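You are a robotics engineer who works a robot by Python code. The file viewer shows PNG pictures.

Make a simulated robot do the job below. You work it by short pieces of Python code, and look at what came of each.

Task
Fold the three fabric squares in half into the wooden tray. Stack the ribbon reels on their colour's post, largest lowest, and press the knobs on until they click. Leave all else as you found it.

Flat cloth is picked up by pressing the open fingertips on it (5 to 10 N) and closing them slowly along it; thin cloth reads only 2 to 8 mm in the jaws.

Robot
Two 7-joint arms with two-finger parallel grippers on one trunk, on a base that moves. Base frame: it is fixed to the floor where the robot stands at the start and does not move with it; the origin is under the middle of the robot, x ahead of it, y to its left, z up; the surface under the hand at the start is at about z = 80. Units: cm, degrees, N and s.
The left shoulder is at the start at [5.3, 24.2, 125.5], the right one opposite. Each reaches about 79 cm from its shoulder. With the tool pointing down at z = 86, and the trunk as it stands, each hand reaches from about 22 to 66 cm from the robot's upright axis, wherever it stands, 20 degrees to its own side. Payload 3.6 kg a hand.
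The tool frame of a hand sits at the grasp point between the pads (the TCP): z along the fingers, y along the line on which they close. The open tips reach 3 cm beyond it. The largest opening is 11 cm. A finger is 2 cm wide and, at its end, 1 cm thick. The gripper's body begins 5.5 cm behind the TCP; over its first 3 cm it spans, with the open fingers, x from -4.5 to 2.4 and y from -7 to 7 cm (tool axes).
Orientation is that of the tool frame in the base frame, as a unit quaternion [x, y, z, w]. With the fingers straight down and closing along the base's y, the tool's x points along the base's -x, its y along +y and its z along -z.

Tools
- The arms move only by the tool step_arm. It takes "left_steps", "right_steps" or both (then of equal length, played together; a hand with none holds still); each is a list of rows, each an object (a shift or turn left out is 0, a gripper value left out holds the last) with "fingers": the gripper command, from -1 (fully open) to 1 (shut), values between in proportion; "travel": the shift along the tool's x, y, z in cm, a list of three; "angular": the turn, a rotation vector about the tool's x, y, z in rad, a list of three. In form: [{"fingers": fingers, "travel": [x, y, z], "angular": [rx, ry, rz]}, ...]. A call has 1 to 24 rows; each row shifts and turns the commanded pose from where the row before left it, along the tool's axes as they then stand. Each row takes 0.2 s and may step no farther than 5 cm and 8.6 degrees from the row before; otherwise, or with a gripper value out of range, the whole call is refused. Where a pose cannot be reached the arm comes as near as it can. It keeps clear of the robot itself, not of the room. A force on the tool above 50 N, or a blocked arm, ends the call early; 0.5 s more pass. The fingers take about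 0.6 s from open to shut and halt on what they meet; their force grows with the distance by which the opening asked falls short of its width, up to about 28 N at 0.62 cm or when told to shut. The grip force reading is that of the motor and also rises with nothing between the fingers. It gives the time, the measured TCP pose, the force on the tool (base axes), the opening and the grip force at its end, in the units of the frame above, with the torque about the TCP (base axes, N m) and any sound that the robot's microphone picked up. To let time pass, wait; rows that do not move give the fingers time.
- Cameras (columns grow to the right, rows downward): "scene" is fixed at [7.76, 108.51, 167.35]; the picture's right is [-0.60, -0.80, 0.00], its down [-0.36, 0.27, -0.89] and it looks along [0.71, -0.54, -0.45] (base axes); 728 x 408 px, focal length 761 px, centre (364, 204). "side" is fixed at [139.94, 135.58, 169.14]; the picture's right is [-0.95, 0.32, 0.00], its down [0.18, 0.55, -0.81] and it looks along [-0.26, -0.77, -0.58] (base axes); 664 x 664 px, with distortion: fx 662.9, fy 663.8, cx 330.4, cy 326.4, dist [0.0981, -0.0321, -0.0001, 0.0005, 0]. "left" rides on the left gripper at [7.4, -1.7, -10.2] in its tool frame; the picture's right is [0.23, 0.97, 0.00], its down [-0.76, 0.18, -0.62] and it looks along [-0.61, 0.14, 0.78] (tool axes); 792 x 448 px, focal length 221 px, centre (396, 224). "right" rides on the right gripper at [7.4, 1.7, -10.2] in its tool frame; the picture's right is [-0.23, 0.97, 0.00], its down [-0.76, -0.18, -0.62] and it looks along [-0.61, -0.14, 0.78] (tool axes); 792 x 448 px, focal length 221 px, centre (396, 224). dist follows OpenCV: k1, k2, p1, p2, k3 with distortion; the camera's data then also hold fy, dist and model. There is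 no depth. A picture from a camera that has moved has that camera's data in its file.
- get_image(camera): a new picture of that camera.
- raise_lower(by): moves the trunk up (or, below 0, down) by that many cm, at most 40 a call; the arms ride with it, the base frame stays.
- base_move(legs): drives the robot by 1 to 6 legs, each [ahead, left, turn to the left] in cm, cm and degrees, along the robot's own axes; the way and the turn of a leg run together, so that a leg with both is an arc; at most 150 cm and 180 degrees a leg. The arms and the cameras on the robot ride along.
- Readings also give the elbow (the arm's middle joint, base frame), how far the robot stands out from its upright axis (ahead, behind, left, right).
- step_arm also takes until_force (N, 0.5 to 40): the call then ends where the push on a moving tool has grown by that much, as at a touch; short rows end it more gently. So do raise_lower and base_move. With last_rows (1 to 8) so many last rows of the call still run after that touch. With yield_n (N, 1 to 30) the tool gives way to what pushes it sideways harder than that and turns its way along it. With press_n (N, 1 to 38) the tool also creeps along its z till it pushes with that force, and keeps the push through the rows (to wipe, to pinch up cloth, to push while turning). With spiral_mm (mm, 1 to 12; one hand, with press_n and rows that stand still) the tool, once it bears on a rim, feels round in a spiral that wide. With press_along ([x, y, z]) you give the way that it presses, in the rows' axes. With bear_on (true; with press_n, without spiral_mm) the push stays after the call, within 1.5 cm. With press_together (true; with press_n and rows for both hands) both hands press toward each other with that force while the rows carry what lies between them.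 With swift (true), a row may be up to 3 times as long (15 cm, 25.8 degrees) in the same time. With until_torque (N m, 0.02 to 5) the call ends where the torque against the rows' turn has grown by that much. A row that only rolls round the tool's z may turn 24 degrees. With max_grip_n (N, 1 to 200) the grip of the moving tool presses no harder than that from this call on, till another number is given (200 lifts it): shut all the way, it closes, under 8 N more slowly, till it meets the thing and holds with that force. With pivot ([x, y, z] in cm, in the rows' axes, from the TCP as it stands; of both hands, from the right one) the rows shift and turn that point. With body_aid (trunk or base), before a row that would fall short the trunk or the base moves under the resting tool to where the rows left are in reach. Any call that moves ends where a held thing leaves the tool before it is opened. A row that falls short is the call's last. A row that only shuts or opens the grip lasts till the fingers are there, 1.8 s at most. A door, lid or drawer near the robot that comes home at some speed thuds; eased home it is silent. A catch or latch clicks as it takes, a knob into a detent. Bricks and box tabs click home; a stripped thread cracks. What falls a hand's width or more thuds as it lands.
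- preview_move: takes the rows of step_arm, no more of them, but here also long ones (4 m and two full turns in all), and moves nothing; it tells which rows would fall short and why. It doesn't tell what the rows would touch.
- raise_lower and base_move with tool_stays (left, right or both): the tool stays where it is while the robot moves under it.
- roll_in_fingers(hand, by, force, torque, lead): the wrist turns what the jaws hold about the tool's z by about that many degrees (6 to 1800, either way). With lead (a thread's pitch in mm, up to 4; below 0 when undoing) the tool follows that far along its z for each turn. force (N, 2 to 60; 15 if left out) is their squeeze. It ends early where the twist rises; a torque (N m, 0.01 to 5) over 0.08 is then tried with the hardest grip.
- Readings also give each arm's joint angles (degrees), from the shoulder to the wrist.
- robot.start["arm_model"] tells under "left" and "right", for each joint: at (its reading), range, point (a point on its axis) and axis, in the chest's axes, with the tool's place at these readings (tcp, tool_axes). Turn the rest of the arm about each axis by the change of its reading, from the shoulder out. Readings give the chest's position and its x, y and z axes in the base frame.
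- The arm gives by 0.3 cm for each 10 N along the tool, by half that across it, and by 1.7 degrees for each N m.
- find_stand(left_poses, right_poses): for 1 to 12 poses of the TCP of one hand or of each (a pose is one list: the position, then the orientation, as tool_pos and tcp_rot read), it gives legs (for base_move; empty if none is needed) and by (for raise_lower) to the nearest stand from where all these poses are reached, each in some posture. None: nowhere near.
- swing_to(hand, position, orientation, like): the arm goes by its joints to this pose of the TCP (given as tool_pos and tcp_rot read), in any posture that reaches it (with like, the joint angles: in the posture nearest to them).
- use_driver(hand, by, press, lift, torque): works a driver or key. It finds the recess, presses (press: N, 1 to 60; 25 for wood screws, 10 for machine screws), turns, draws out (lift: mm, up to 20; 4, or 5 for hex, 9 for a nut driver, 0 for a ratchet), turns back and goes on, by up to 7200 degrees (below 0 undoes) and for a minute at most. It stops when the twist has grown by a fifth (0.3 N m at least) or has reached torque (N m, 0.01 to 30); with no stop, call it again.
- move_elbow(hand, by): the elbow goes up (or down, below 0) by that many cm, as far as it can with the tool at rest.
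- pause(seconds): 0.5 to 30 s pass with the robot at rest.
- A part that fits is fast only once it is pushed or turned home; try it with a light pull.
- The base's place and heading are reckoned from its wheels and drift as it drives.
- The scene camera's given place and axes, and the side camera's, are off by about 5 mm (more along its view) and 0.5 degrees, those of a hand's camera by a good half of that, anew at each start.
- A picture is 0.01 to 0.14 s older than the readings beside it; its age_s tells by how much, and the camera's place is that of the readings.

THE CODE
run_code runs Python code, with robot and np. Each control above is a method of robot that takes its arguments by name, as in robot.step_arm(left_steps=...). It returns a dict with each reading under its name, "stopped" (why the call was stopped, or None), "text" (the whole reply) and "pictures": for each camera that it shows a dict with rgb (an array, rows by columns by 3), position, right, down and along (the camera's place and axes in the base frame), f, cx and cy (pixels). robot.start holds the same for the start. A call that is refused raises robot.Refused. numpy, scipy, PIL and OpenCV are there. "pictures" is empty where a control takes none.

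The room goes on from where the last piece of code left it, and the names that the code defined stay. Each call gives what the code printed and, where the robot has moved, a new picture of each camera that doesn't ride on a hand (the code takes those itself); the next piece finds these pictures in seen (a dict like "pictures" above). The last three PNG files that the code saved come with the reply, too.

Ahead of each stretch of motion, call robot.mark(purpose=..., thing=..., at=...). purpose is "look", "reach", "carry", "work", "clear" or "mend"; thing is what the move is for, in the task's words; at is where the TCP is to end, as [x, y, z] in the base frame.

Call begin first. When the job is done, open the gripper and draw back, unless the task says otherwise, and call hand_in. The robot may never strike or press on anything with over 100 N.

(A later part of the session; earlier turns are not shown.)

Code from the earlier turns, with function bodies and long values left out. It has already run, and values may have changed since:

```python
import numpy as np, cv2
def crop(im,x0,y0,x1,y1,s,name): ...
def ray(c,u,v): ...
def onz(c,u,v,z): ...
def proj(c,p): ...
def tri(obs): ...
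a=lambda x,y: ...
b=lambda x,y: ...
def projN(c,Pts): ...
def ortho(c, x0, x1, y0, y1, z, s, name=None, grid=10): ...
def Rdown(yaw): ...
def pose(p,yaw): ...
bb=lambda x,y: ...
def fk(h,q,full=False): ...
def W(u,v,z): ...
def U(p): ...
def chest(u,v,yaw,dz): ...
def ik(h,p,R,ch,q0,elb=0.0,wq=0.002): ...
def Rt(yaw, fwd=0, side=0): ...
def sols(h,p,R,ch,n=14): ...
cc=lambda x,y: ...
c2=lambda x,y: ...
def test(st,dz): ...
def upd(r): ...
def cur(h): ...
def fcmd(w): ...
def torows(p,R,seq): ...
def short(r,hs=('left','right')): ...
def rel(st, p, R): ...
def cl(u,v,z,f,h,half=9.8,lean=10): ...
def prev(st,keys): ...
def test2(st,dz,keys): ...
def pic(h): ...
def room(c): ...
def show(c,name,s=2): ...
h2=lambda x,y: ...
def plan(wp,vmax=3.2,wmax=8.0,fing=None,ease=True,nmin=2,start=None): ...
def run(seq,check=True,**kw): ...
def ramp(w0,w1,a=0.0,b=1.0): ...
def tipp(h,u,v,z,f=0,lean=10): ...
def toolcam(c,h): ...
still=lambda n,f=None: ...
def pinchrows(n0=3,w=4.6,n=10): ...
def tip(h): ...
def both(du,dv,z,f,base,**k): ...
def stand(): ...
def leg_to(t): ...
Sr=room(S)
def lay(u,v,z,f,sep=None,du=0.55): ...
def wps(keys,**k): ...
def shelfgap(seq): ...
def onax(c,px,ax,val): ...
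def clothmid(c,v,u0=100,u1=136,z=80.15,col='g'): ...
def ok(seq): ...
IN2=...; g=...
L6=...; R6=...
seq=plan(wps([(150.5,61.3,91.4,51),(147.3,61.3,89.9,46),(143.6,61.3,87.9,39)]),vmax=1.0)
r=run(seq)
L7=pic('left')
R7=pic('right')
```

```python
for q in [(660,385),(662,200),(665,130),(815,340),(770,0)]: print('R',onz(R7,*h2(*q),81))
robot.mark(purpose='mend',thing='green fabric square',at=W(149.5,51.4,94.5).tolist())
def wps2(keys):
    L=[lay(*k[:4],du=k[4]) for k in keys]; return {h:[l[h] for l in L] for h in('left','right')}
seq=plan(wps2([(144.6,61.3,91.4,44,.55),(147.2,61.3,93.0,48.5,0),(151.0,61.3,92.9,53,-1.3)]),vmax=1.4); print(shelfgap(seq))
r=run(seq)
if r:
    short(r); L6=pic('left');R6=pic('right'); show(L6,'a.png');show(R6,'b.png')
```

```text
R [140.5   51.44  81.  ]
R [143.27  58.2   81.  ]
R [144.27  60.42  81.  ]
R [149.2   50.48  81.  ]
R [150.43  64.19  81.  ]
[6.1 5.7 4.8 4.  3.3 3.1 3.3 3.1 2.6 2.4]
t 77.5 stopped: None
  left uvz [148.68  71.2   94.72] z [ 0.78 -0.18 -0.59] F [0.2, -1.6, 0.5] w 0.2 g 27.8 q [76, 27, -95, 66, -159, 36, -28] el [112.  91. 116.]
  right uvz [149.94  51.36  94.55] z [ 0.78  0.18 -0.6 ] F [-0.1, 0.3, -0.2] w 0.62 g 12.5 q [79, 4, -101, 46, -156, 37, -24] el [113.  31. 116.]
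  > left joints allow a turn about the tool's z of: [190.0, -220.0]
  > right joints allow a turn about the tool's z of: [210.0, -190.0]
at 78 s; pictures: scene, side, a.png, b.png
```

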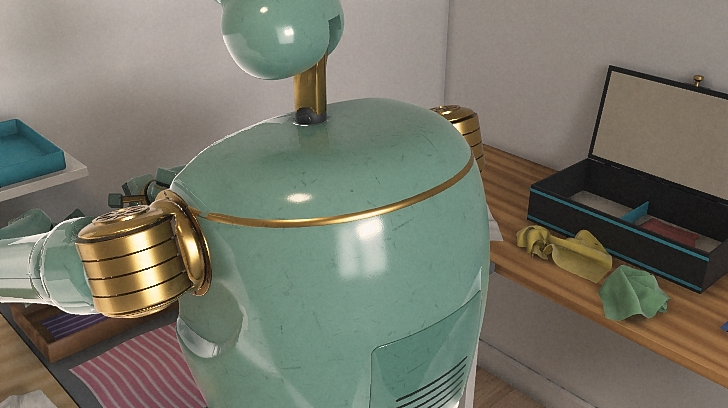

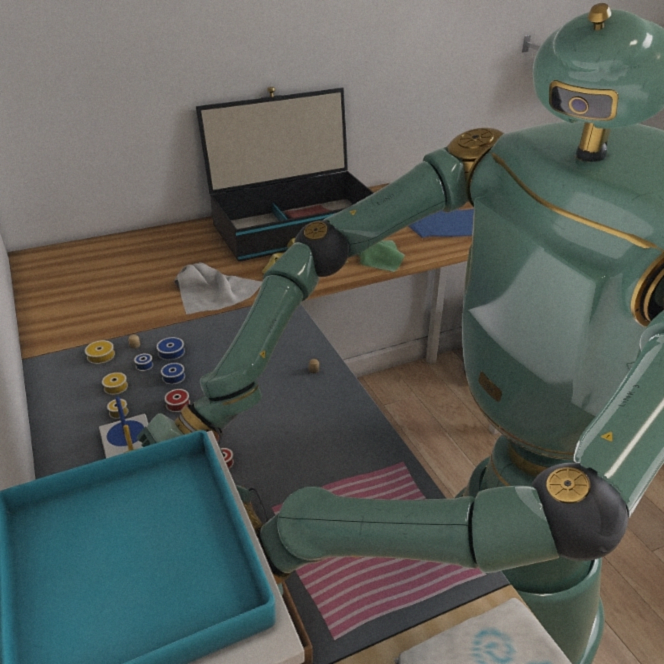

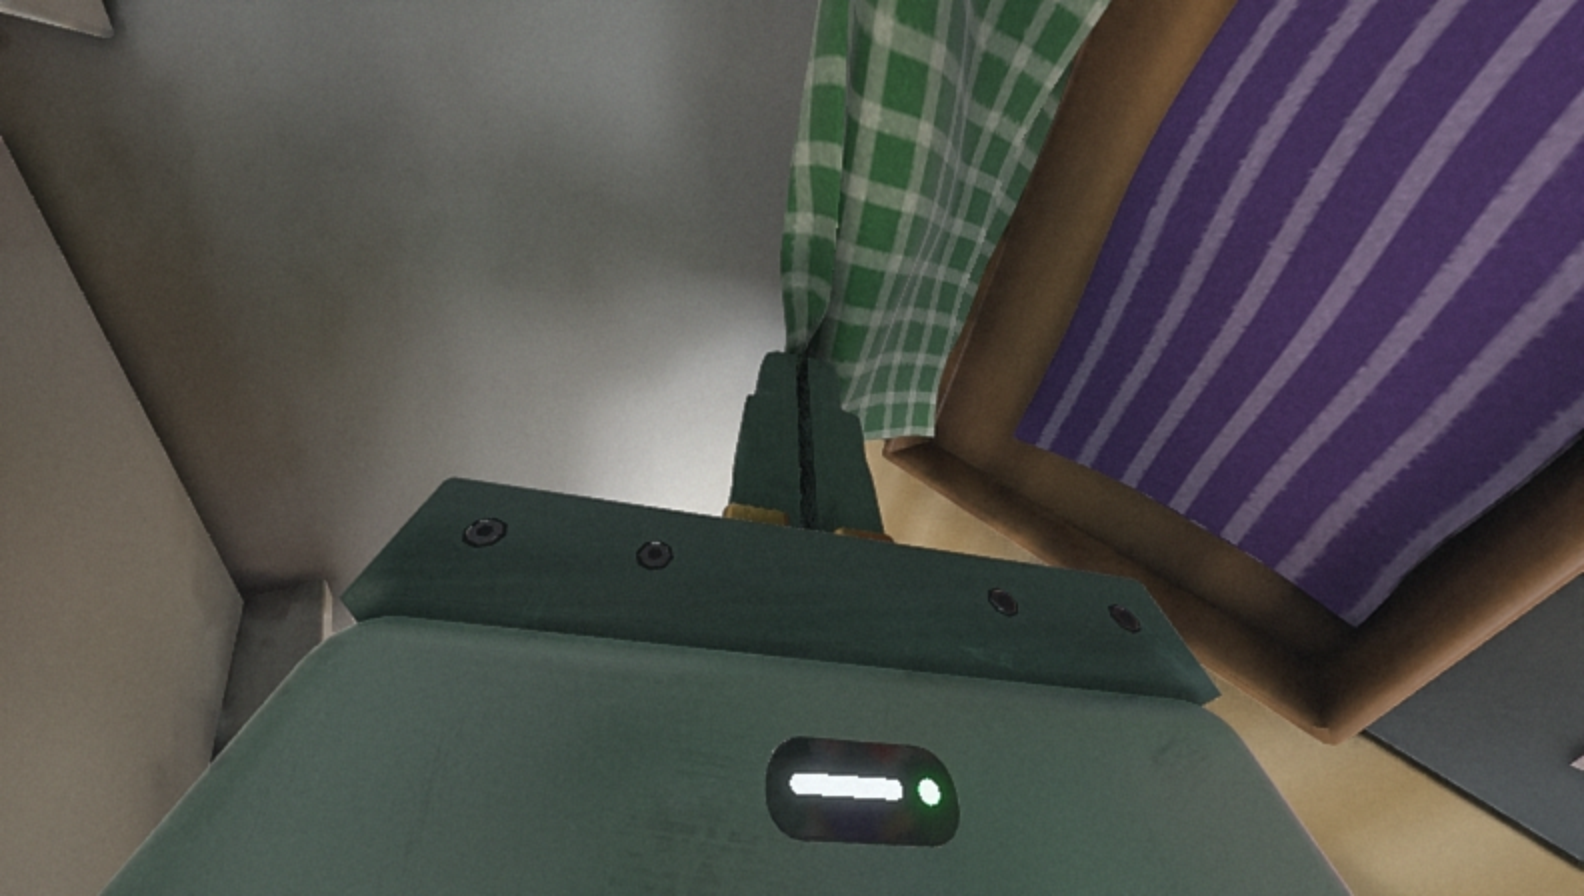

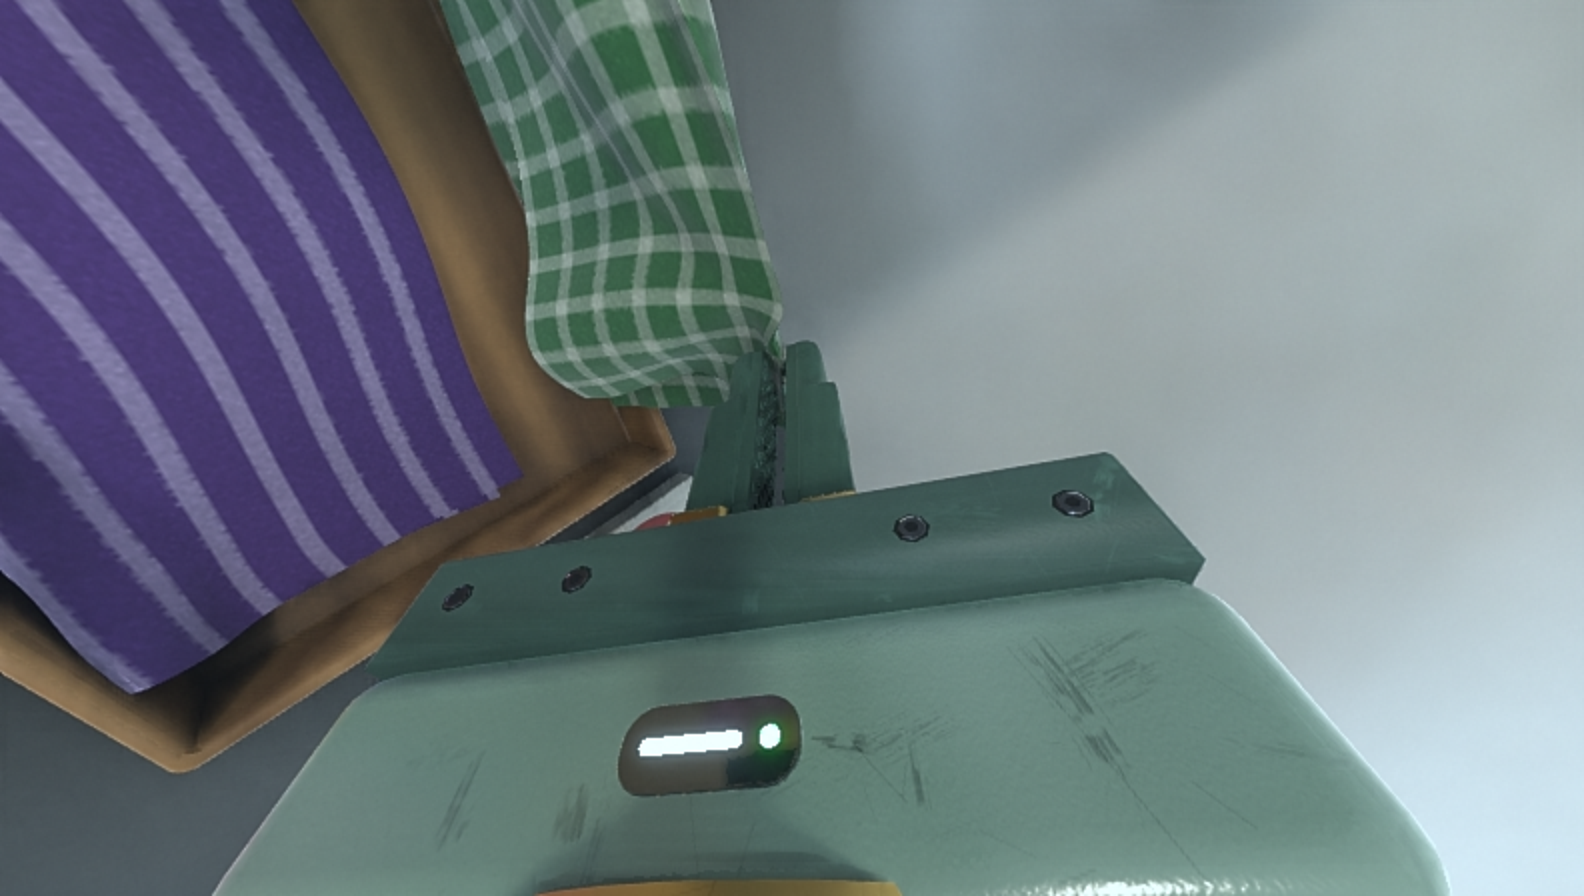

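```python
def atdist(c,px,p0,dist):
    o,d=ray(c,*px); b_=(o-p0)@d; disc=b_**2-((o-p0)@(o-p0)-dist**2)
    return o+d*(-b_+np.sqrt(max(disc,0)))
tr=tip('right');tl=tip('left');print(tr,tl,R6['position'])
for q,dv in [((590,397),2.7),((545,370),1),((528,315),1),((528,262),2.7),((525,215),4.5),((500,112),8),((470,50),9.7)]:
    print(q,[atdist(R6,h2(*q),tr,np.hypot(Lh,dv)) for Lh in (9,10,11)])
for q,dv in [((935,432),2.7),((950,350),2),((1020,200),6),((1105,5),11)]:
    print(q,[atdist(L6,h2(*q),tl,np.hypot(Lh,dv)) for Lh in (9,10,11)])
crop(R6['rgb'],200,0,440,240,5,'a.png');crop(L6['rgb'],370,0,610,240,5,'b.png')
```

```text
[152.29  51.89  92.76] [151.03  70.66  92.94] [141.85  56.68 102.89]
(590, 397) [array([149.1 ,  51.87,  83.92]), array([149.54,  51.58,  82.78]), array([149.95,  51.3 ,  81.7 ])]
(545, 370) [array([147.51,  53.79,  85.31]), array([147.98,  53.54,  83.83]), array([148.4 ,  53.33,  82.52])]
(528, 315) [array([147.6 ,  55.73,  86.04]), array([148.15,  55.64,  84.41]), array([148.63,  55.57,  83.01])]
(528, 262) [array([148.33,  57.25,  86.14]), array([148.92,  57.3 ,  84.6 ]), array([149.44,  57.35,  83.26])]
(525, 215) [array([148.94,  58.58,  86.03]), array([149.52,  58.73,  84.65]), array([150.04,  58.87,  83.41])]
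(500, 112) [array([149.66,  61.38,  85.84]), array([150.14,  61.67,  84.79]), array([150.6 ,  61.95,  83.77])]
(470, 50) [array([149.55,  62.86,  85.89]), array([149.97,  63.2 ,  84.96]), array([150.39,  63.53,  84.05])]
(935, 432) [array([149.87,  73.3 ,  83.99]), array([150.32,  73.67,  83.05]), array([150.77,  74.03,  82.13])]
(950, 350) [array([150.85,  69.56,  83.78]), array([151.38,  69.75,  82.78]), array([151.9 ,  69.94,  81.81])]
(1020, 200) [array([149.88,  63.49,  84.92]), array([150.42,  63.35,  83.87]), array([150.94,  63.22,  82.85])]
(1105, 5) [array([149.27,  58.48,  85.83]), array([149.67,  58.14,  85.04]), array([150.07,  57.8 ,  84.24])]
at 78 s; pictures: a.png, b.png
```

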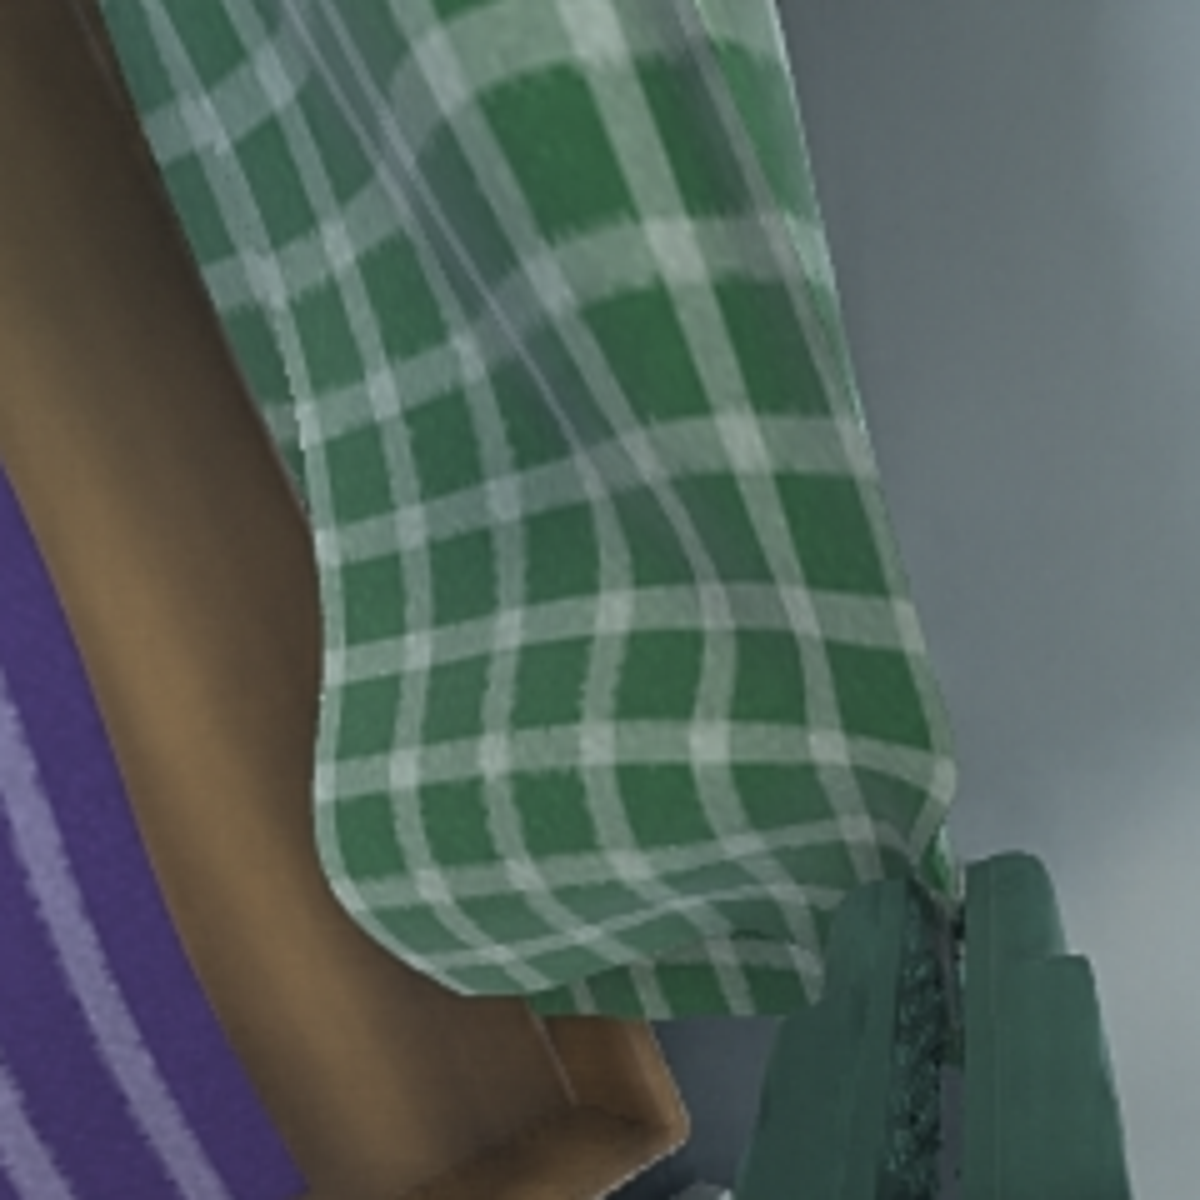

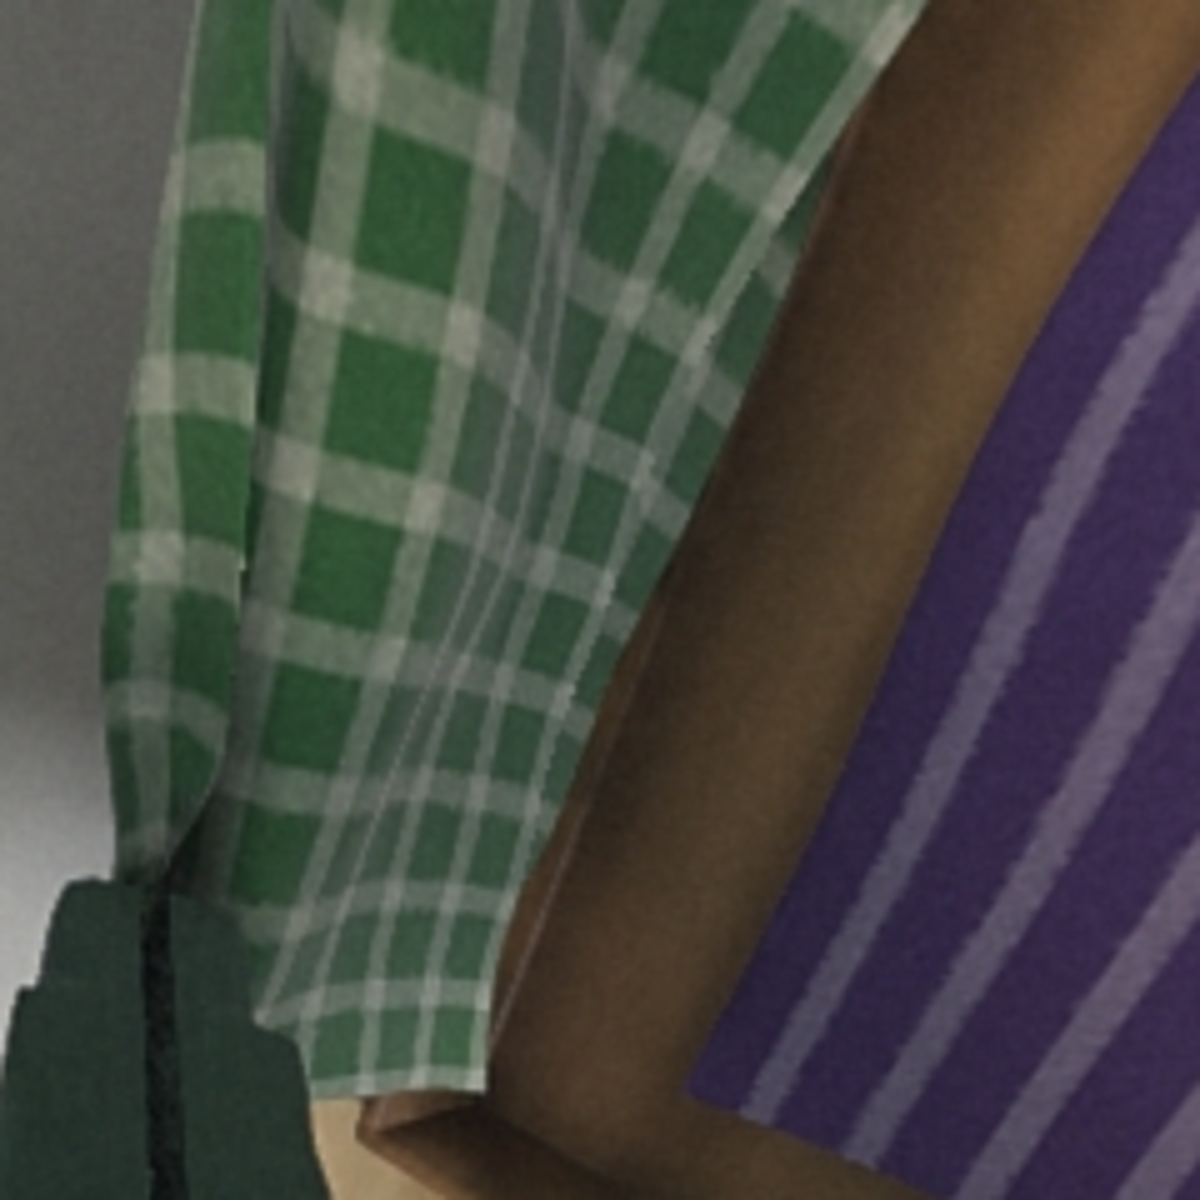

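```python
robot.mark(purpose='carry',thing='green fabric square',at=W(*lay(139,61.2,83,18)['right'][0]).tolist())
seq=plan(wps2([(151.0,61.3,90.4,52,-1.3),(149.3,61.3,89.0,48,-1.0),(146.8,61.3,88.6,44,-0.4)]),vmax=0.9); print(shelfgap(seq))
r=run(seq)
if r:
    short(r); L7=pic('left');R7=pic('right'); show(L7,'a.png');show(R7,'b.png')
```

```text
[2.5 2.9 3.4 3.8 4.1 4.3 4.4 4.6 4.9 5. ]
t 80.4 stopped: None
  left uvz [144.7   71.22  90.68] z [ 0.68 -0.17 -0.71] F [1.0, -1.2, 0.9] w 0.2 g 27.4 q [76, 29, -100, 71, -152, 40, -30] el [111.  92. 116.]
  right uvz [145.18  51.29  90.7 ] z [ 0.69  0.17 -0.71] F [0.2, 0.7, -0.5] w 0.62 g 12.2 q [78, 8, -103, 56, -152, 44, -26] el [113.  29. 115.]
  > left joints allow a turn about the tool's z of: [200.0, -230.0]
  > right joints allow a turn about the tool's z of: [210.0, -180.0]
at 80 s; pictures: scene, side, a.png, b.png
```

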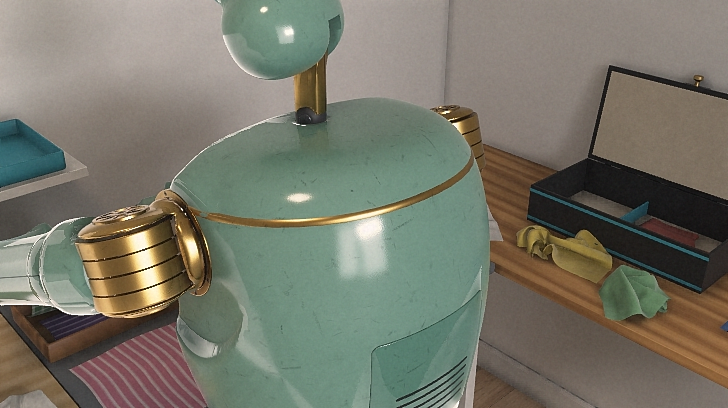

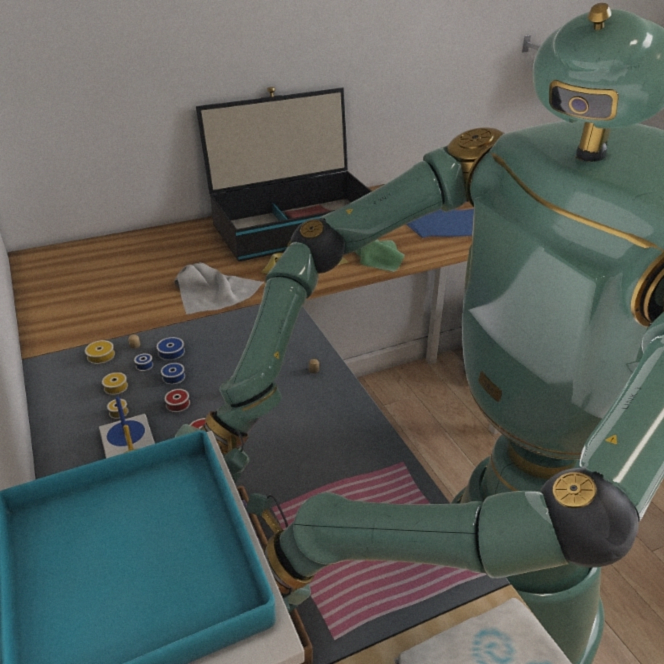

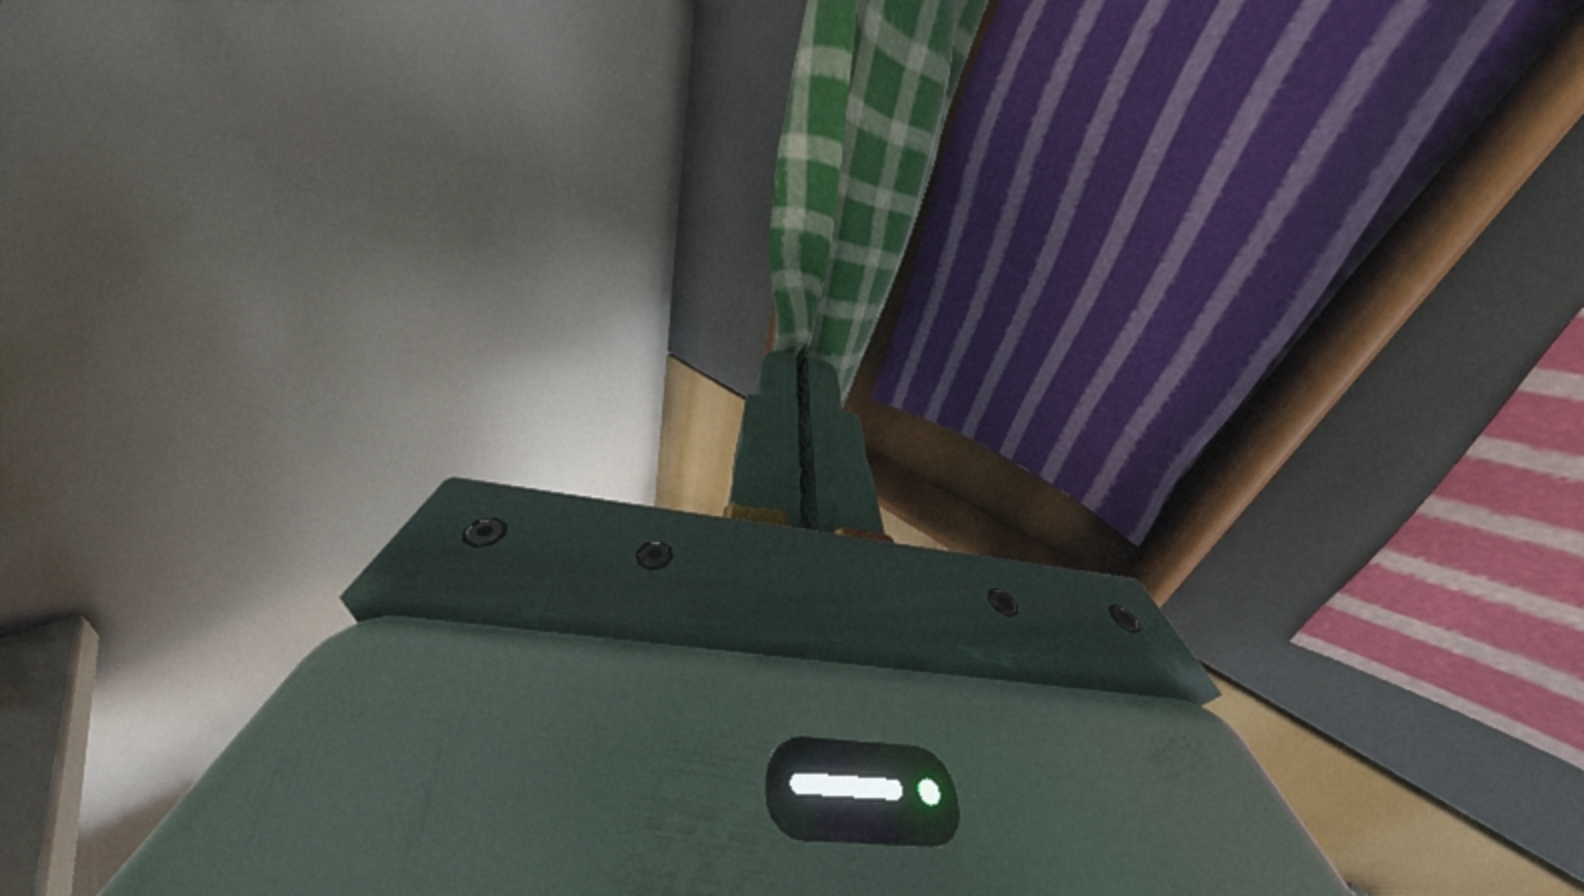

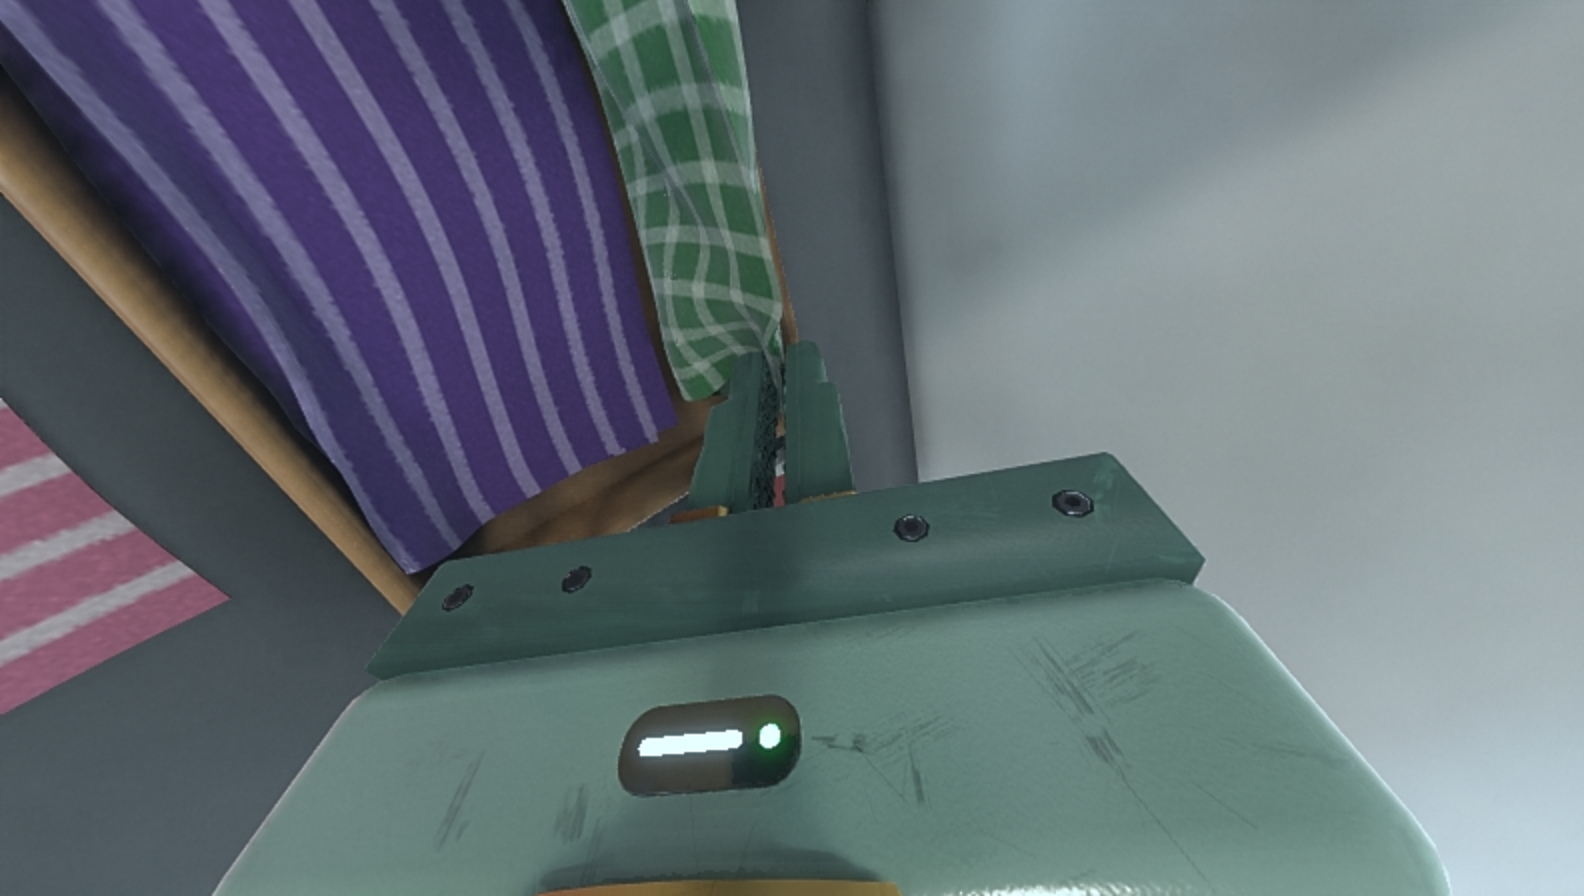

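```python
seq=plan(wps2([(143.5,61.3,88.3,39,0.2),(140.2,61.3,87.6,33,0.6)]),vmax=0.9)
r=run(seq)
if r:
    short(r); L7=pic('left');R7=pic('right'); show(L7,'a.png');show(R7,'b.png')
```

```text
t 82.9 stopped: None
  left uvz [138.66  71.21  90.03] z [ 0.53 -0.17 -0.83] F [0.6, -1.0, 0.4] w 0.2 g 27.5 q [80, 34, -103, 83, -144, 50, -34] el [111.  94. 117.]
  right uvz [138.01  51.35  89.95] z [ 0.54  0.17 -0.83] F [0.2, 0.5, -0.3] w 0.63 g 12.1 q [81, 14, -107, 74, -147, 55, -25] el [113.  26. 117.]
  > left joints allow a turn about the tool's z of: [180.0, -240.0]
  > right joints allow a turn about the tool's z of: [220.0, -180.0]
at 83 s; pictures: scene, side, a.png, b.png
```

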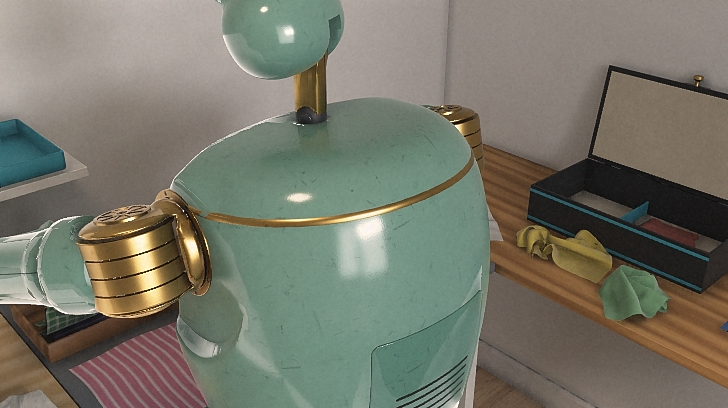

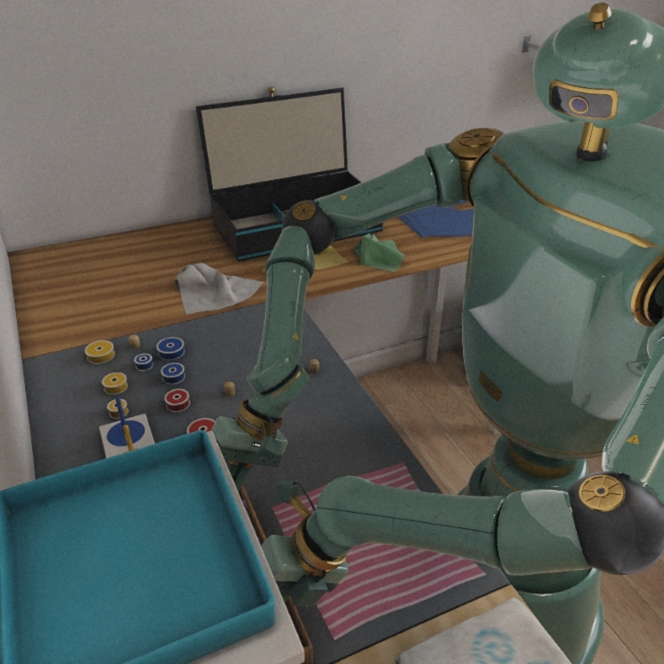

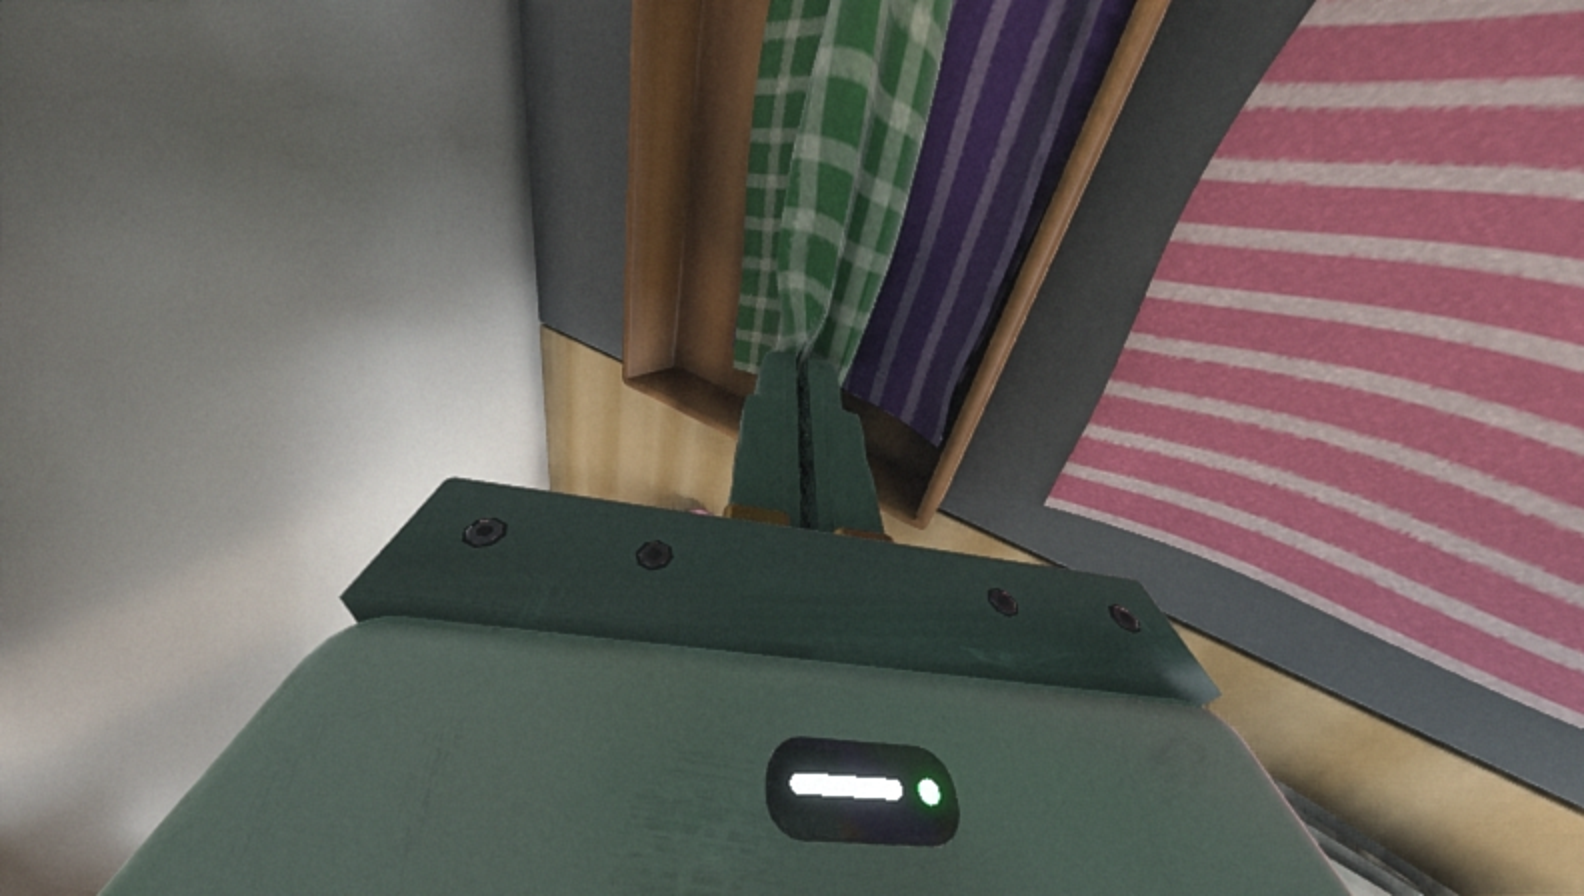

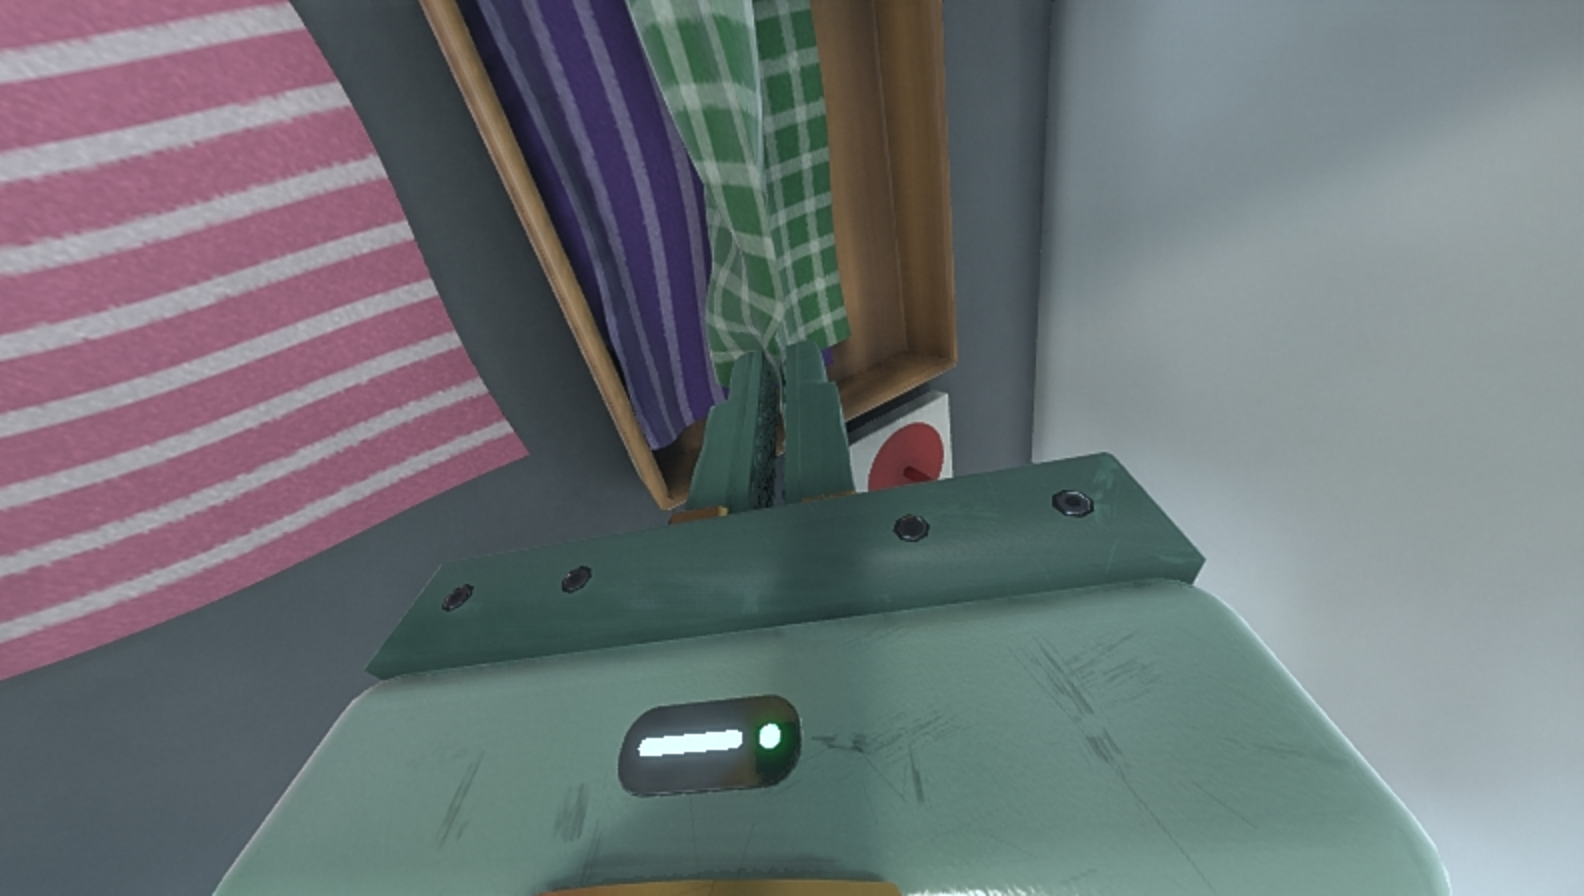

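```python
crop(R7['rgb'],300,40,460,240,6,'a.png');crop(L7['rgb'],350,0,510,220,6,'b.png')
for q in [(707,330),(712,240),(722,385),(850,338),(810,0)]: print('R',onz(R7,*h2(*q),81.1),onz(R7,*h2(*q),83.5))
for q in [(733,367),(770,0)]: print('L',onz(L7,*h2(*q),81.1))
scv=robot.get_image(camera='scene')['pictures']['scene']; crop(scv['rgb'],0,280,140,380,8,'c.png')
```

```text
R [139.18  53.    81.1 ] [138.43  53.47  83.5 ]
R [140.56  56.39  81.1 ] [139.64  56.44  83.5 ]
R [139.07  50.41  81.1 ] [138.34  51.2   83.5 ]
R [146.62  50.2   81.1 ] [144.95  51.02  83.5 ]
R [147.3   63.71  81.1 ] [145.54  62.85  83.5 ]
L [147.15  73.86  81.1 ]
L [148.34  58.79  81.1 ]
at 83 s; pictures: a.png, b.png, c.png
```

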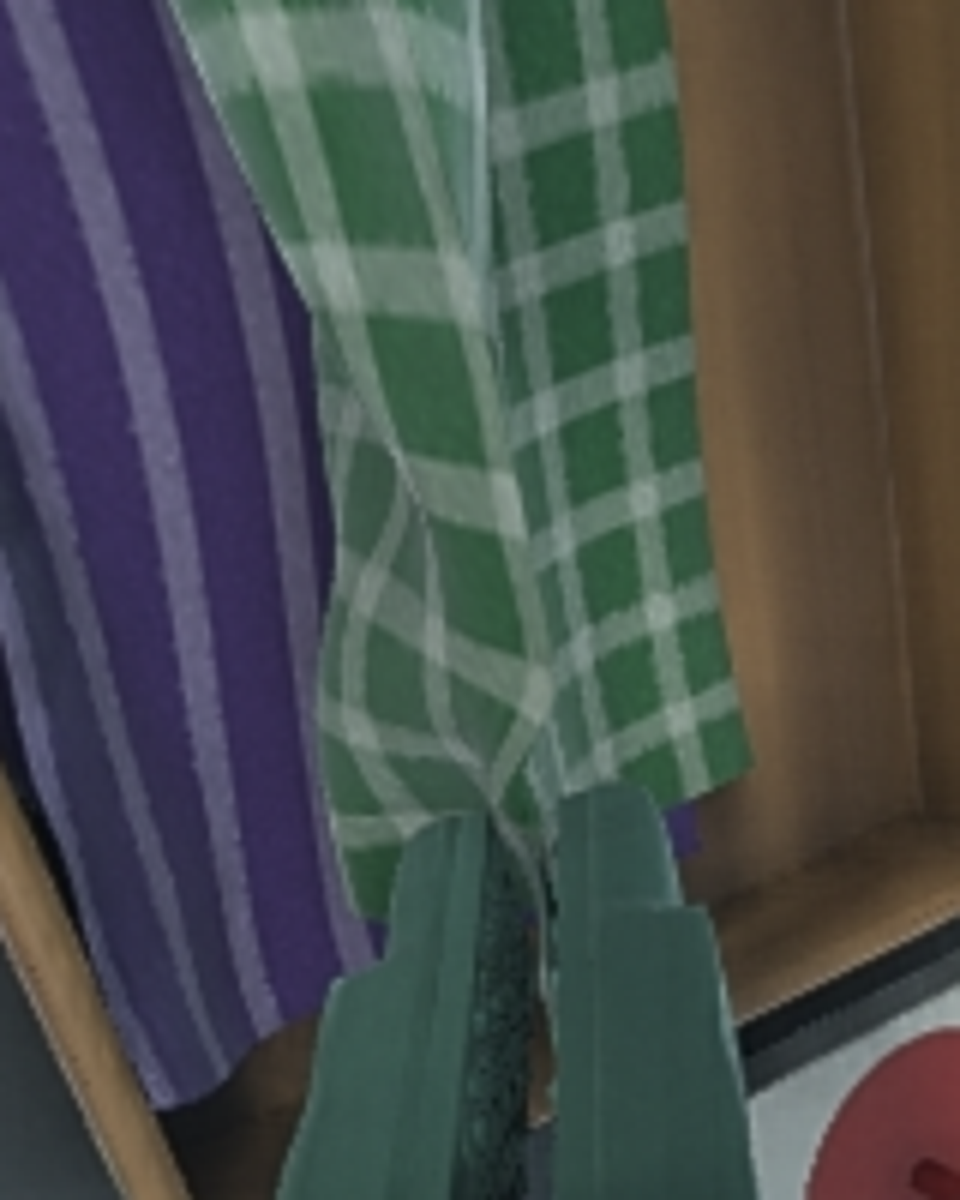

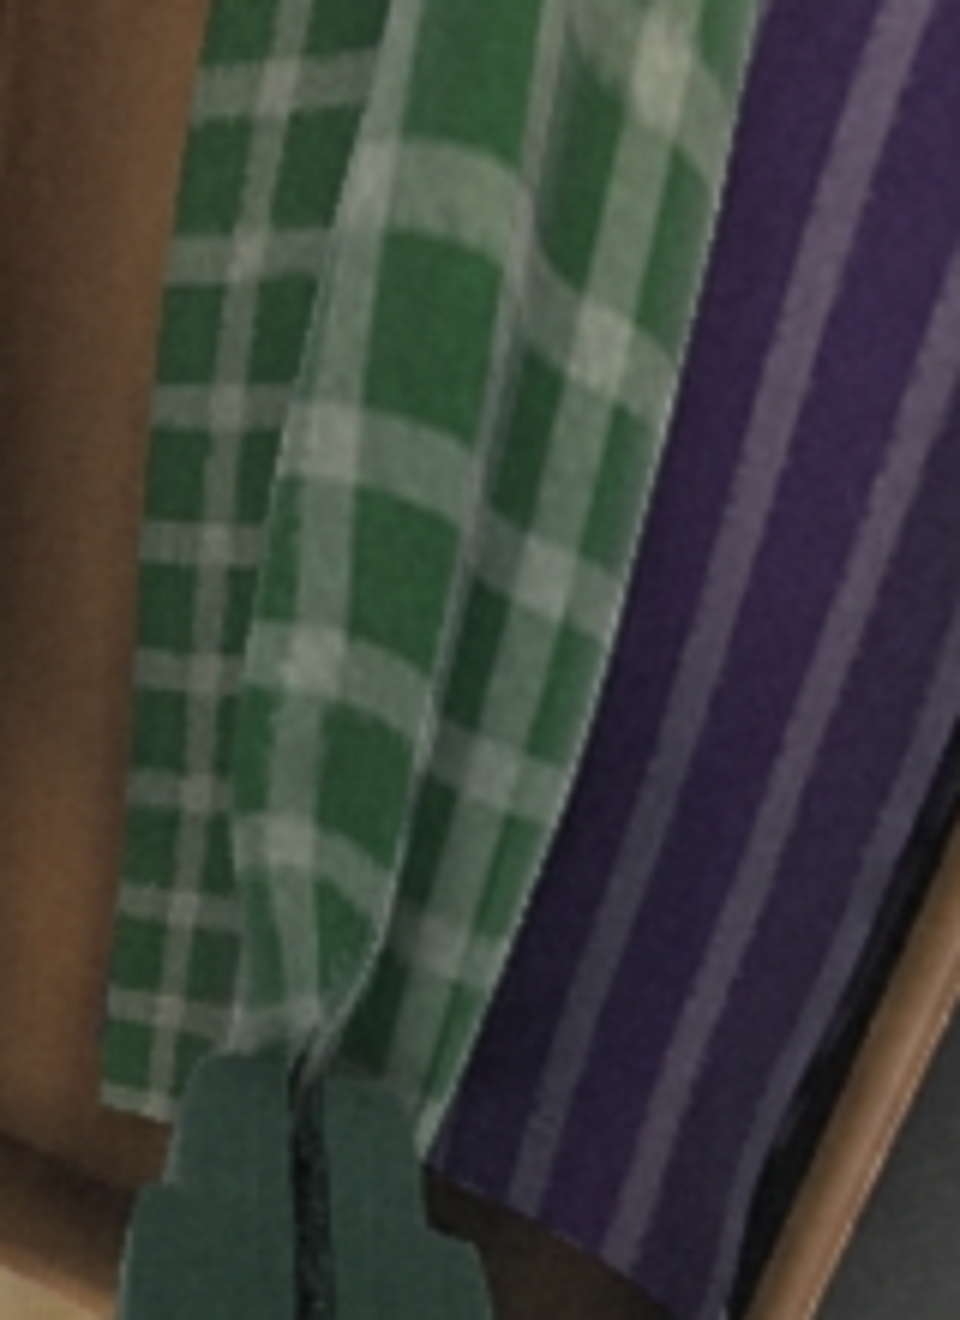

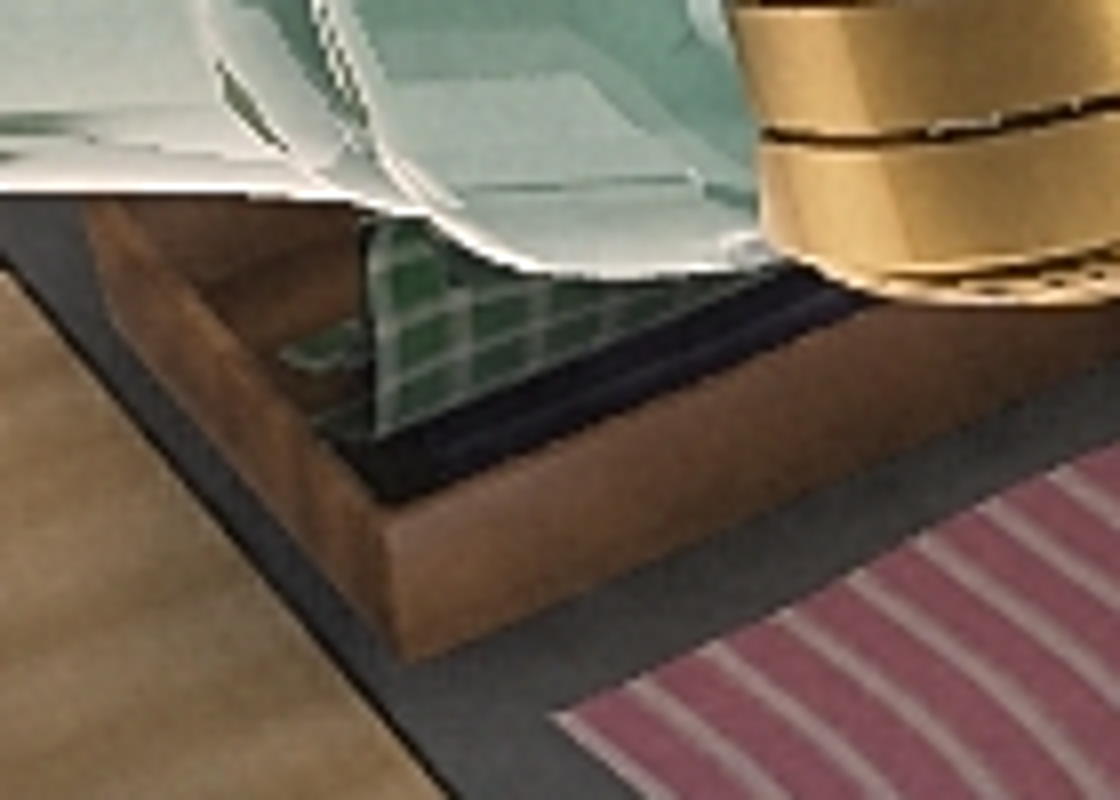

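```python
acc=np.mean([robot.get_image(camera='scene')['pictures']['scene']['rgb'].astype(float) for i in range(6)],0)
im=np.clip(255*(acc/255)**0.6,0,255).astype('u1'); crop(im,20,300,90,350,18,'a.png')
s8=lambda x,y:(x/8-.44,280+y/8-.44)
for nm,q,z in [('far hem',(280,355),81.2),('near hem',(312,425),81),('knee',(378,438),81.3),('knee hi',(378,438),82.5),('rim NL',(385,512),83.8),('pink FL',(548,714),80.2)]: print(nm,onz(Sr,*s8(*q),z))
```

```text
far hem [148.6   73.79  81.2 ]
near hem [145.62  74.23  81.  ]
knee [143.63  73.39  81.3 ]
knee hi [141.88  73.87  82.5 ]
rim NL [137.16  75.35  83.8 ]
pink FL [132.66  74.18  80.2 ]
at 83 s; pictures: a.png
```

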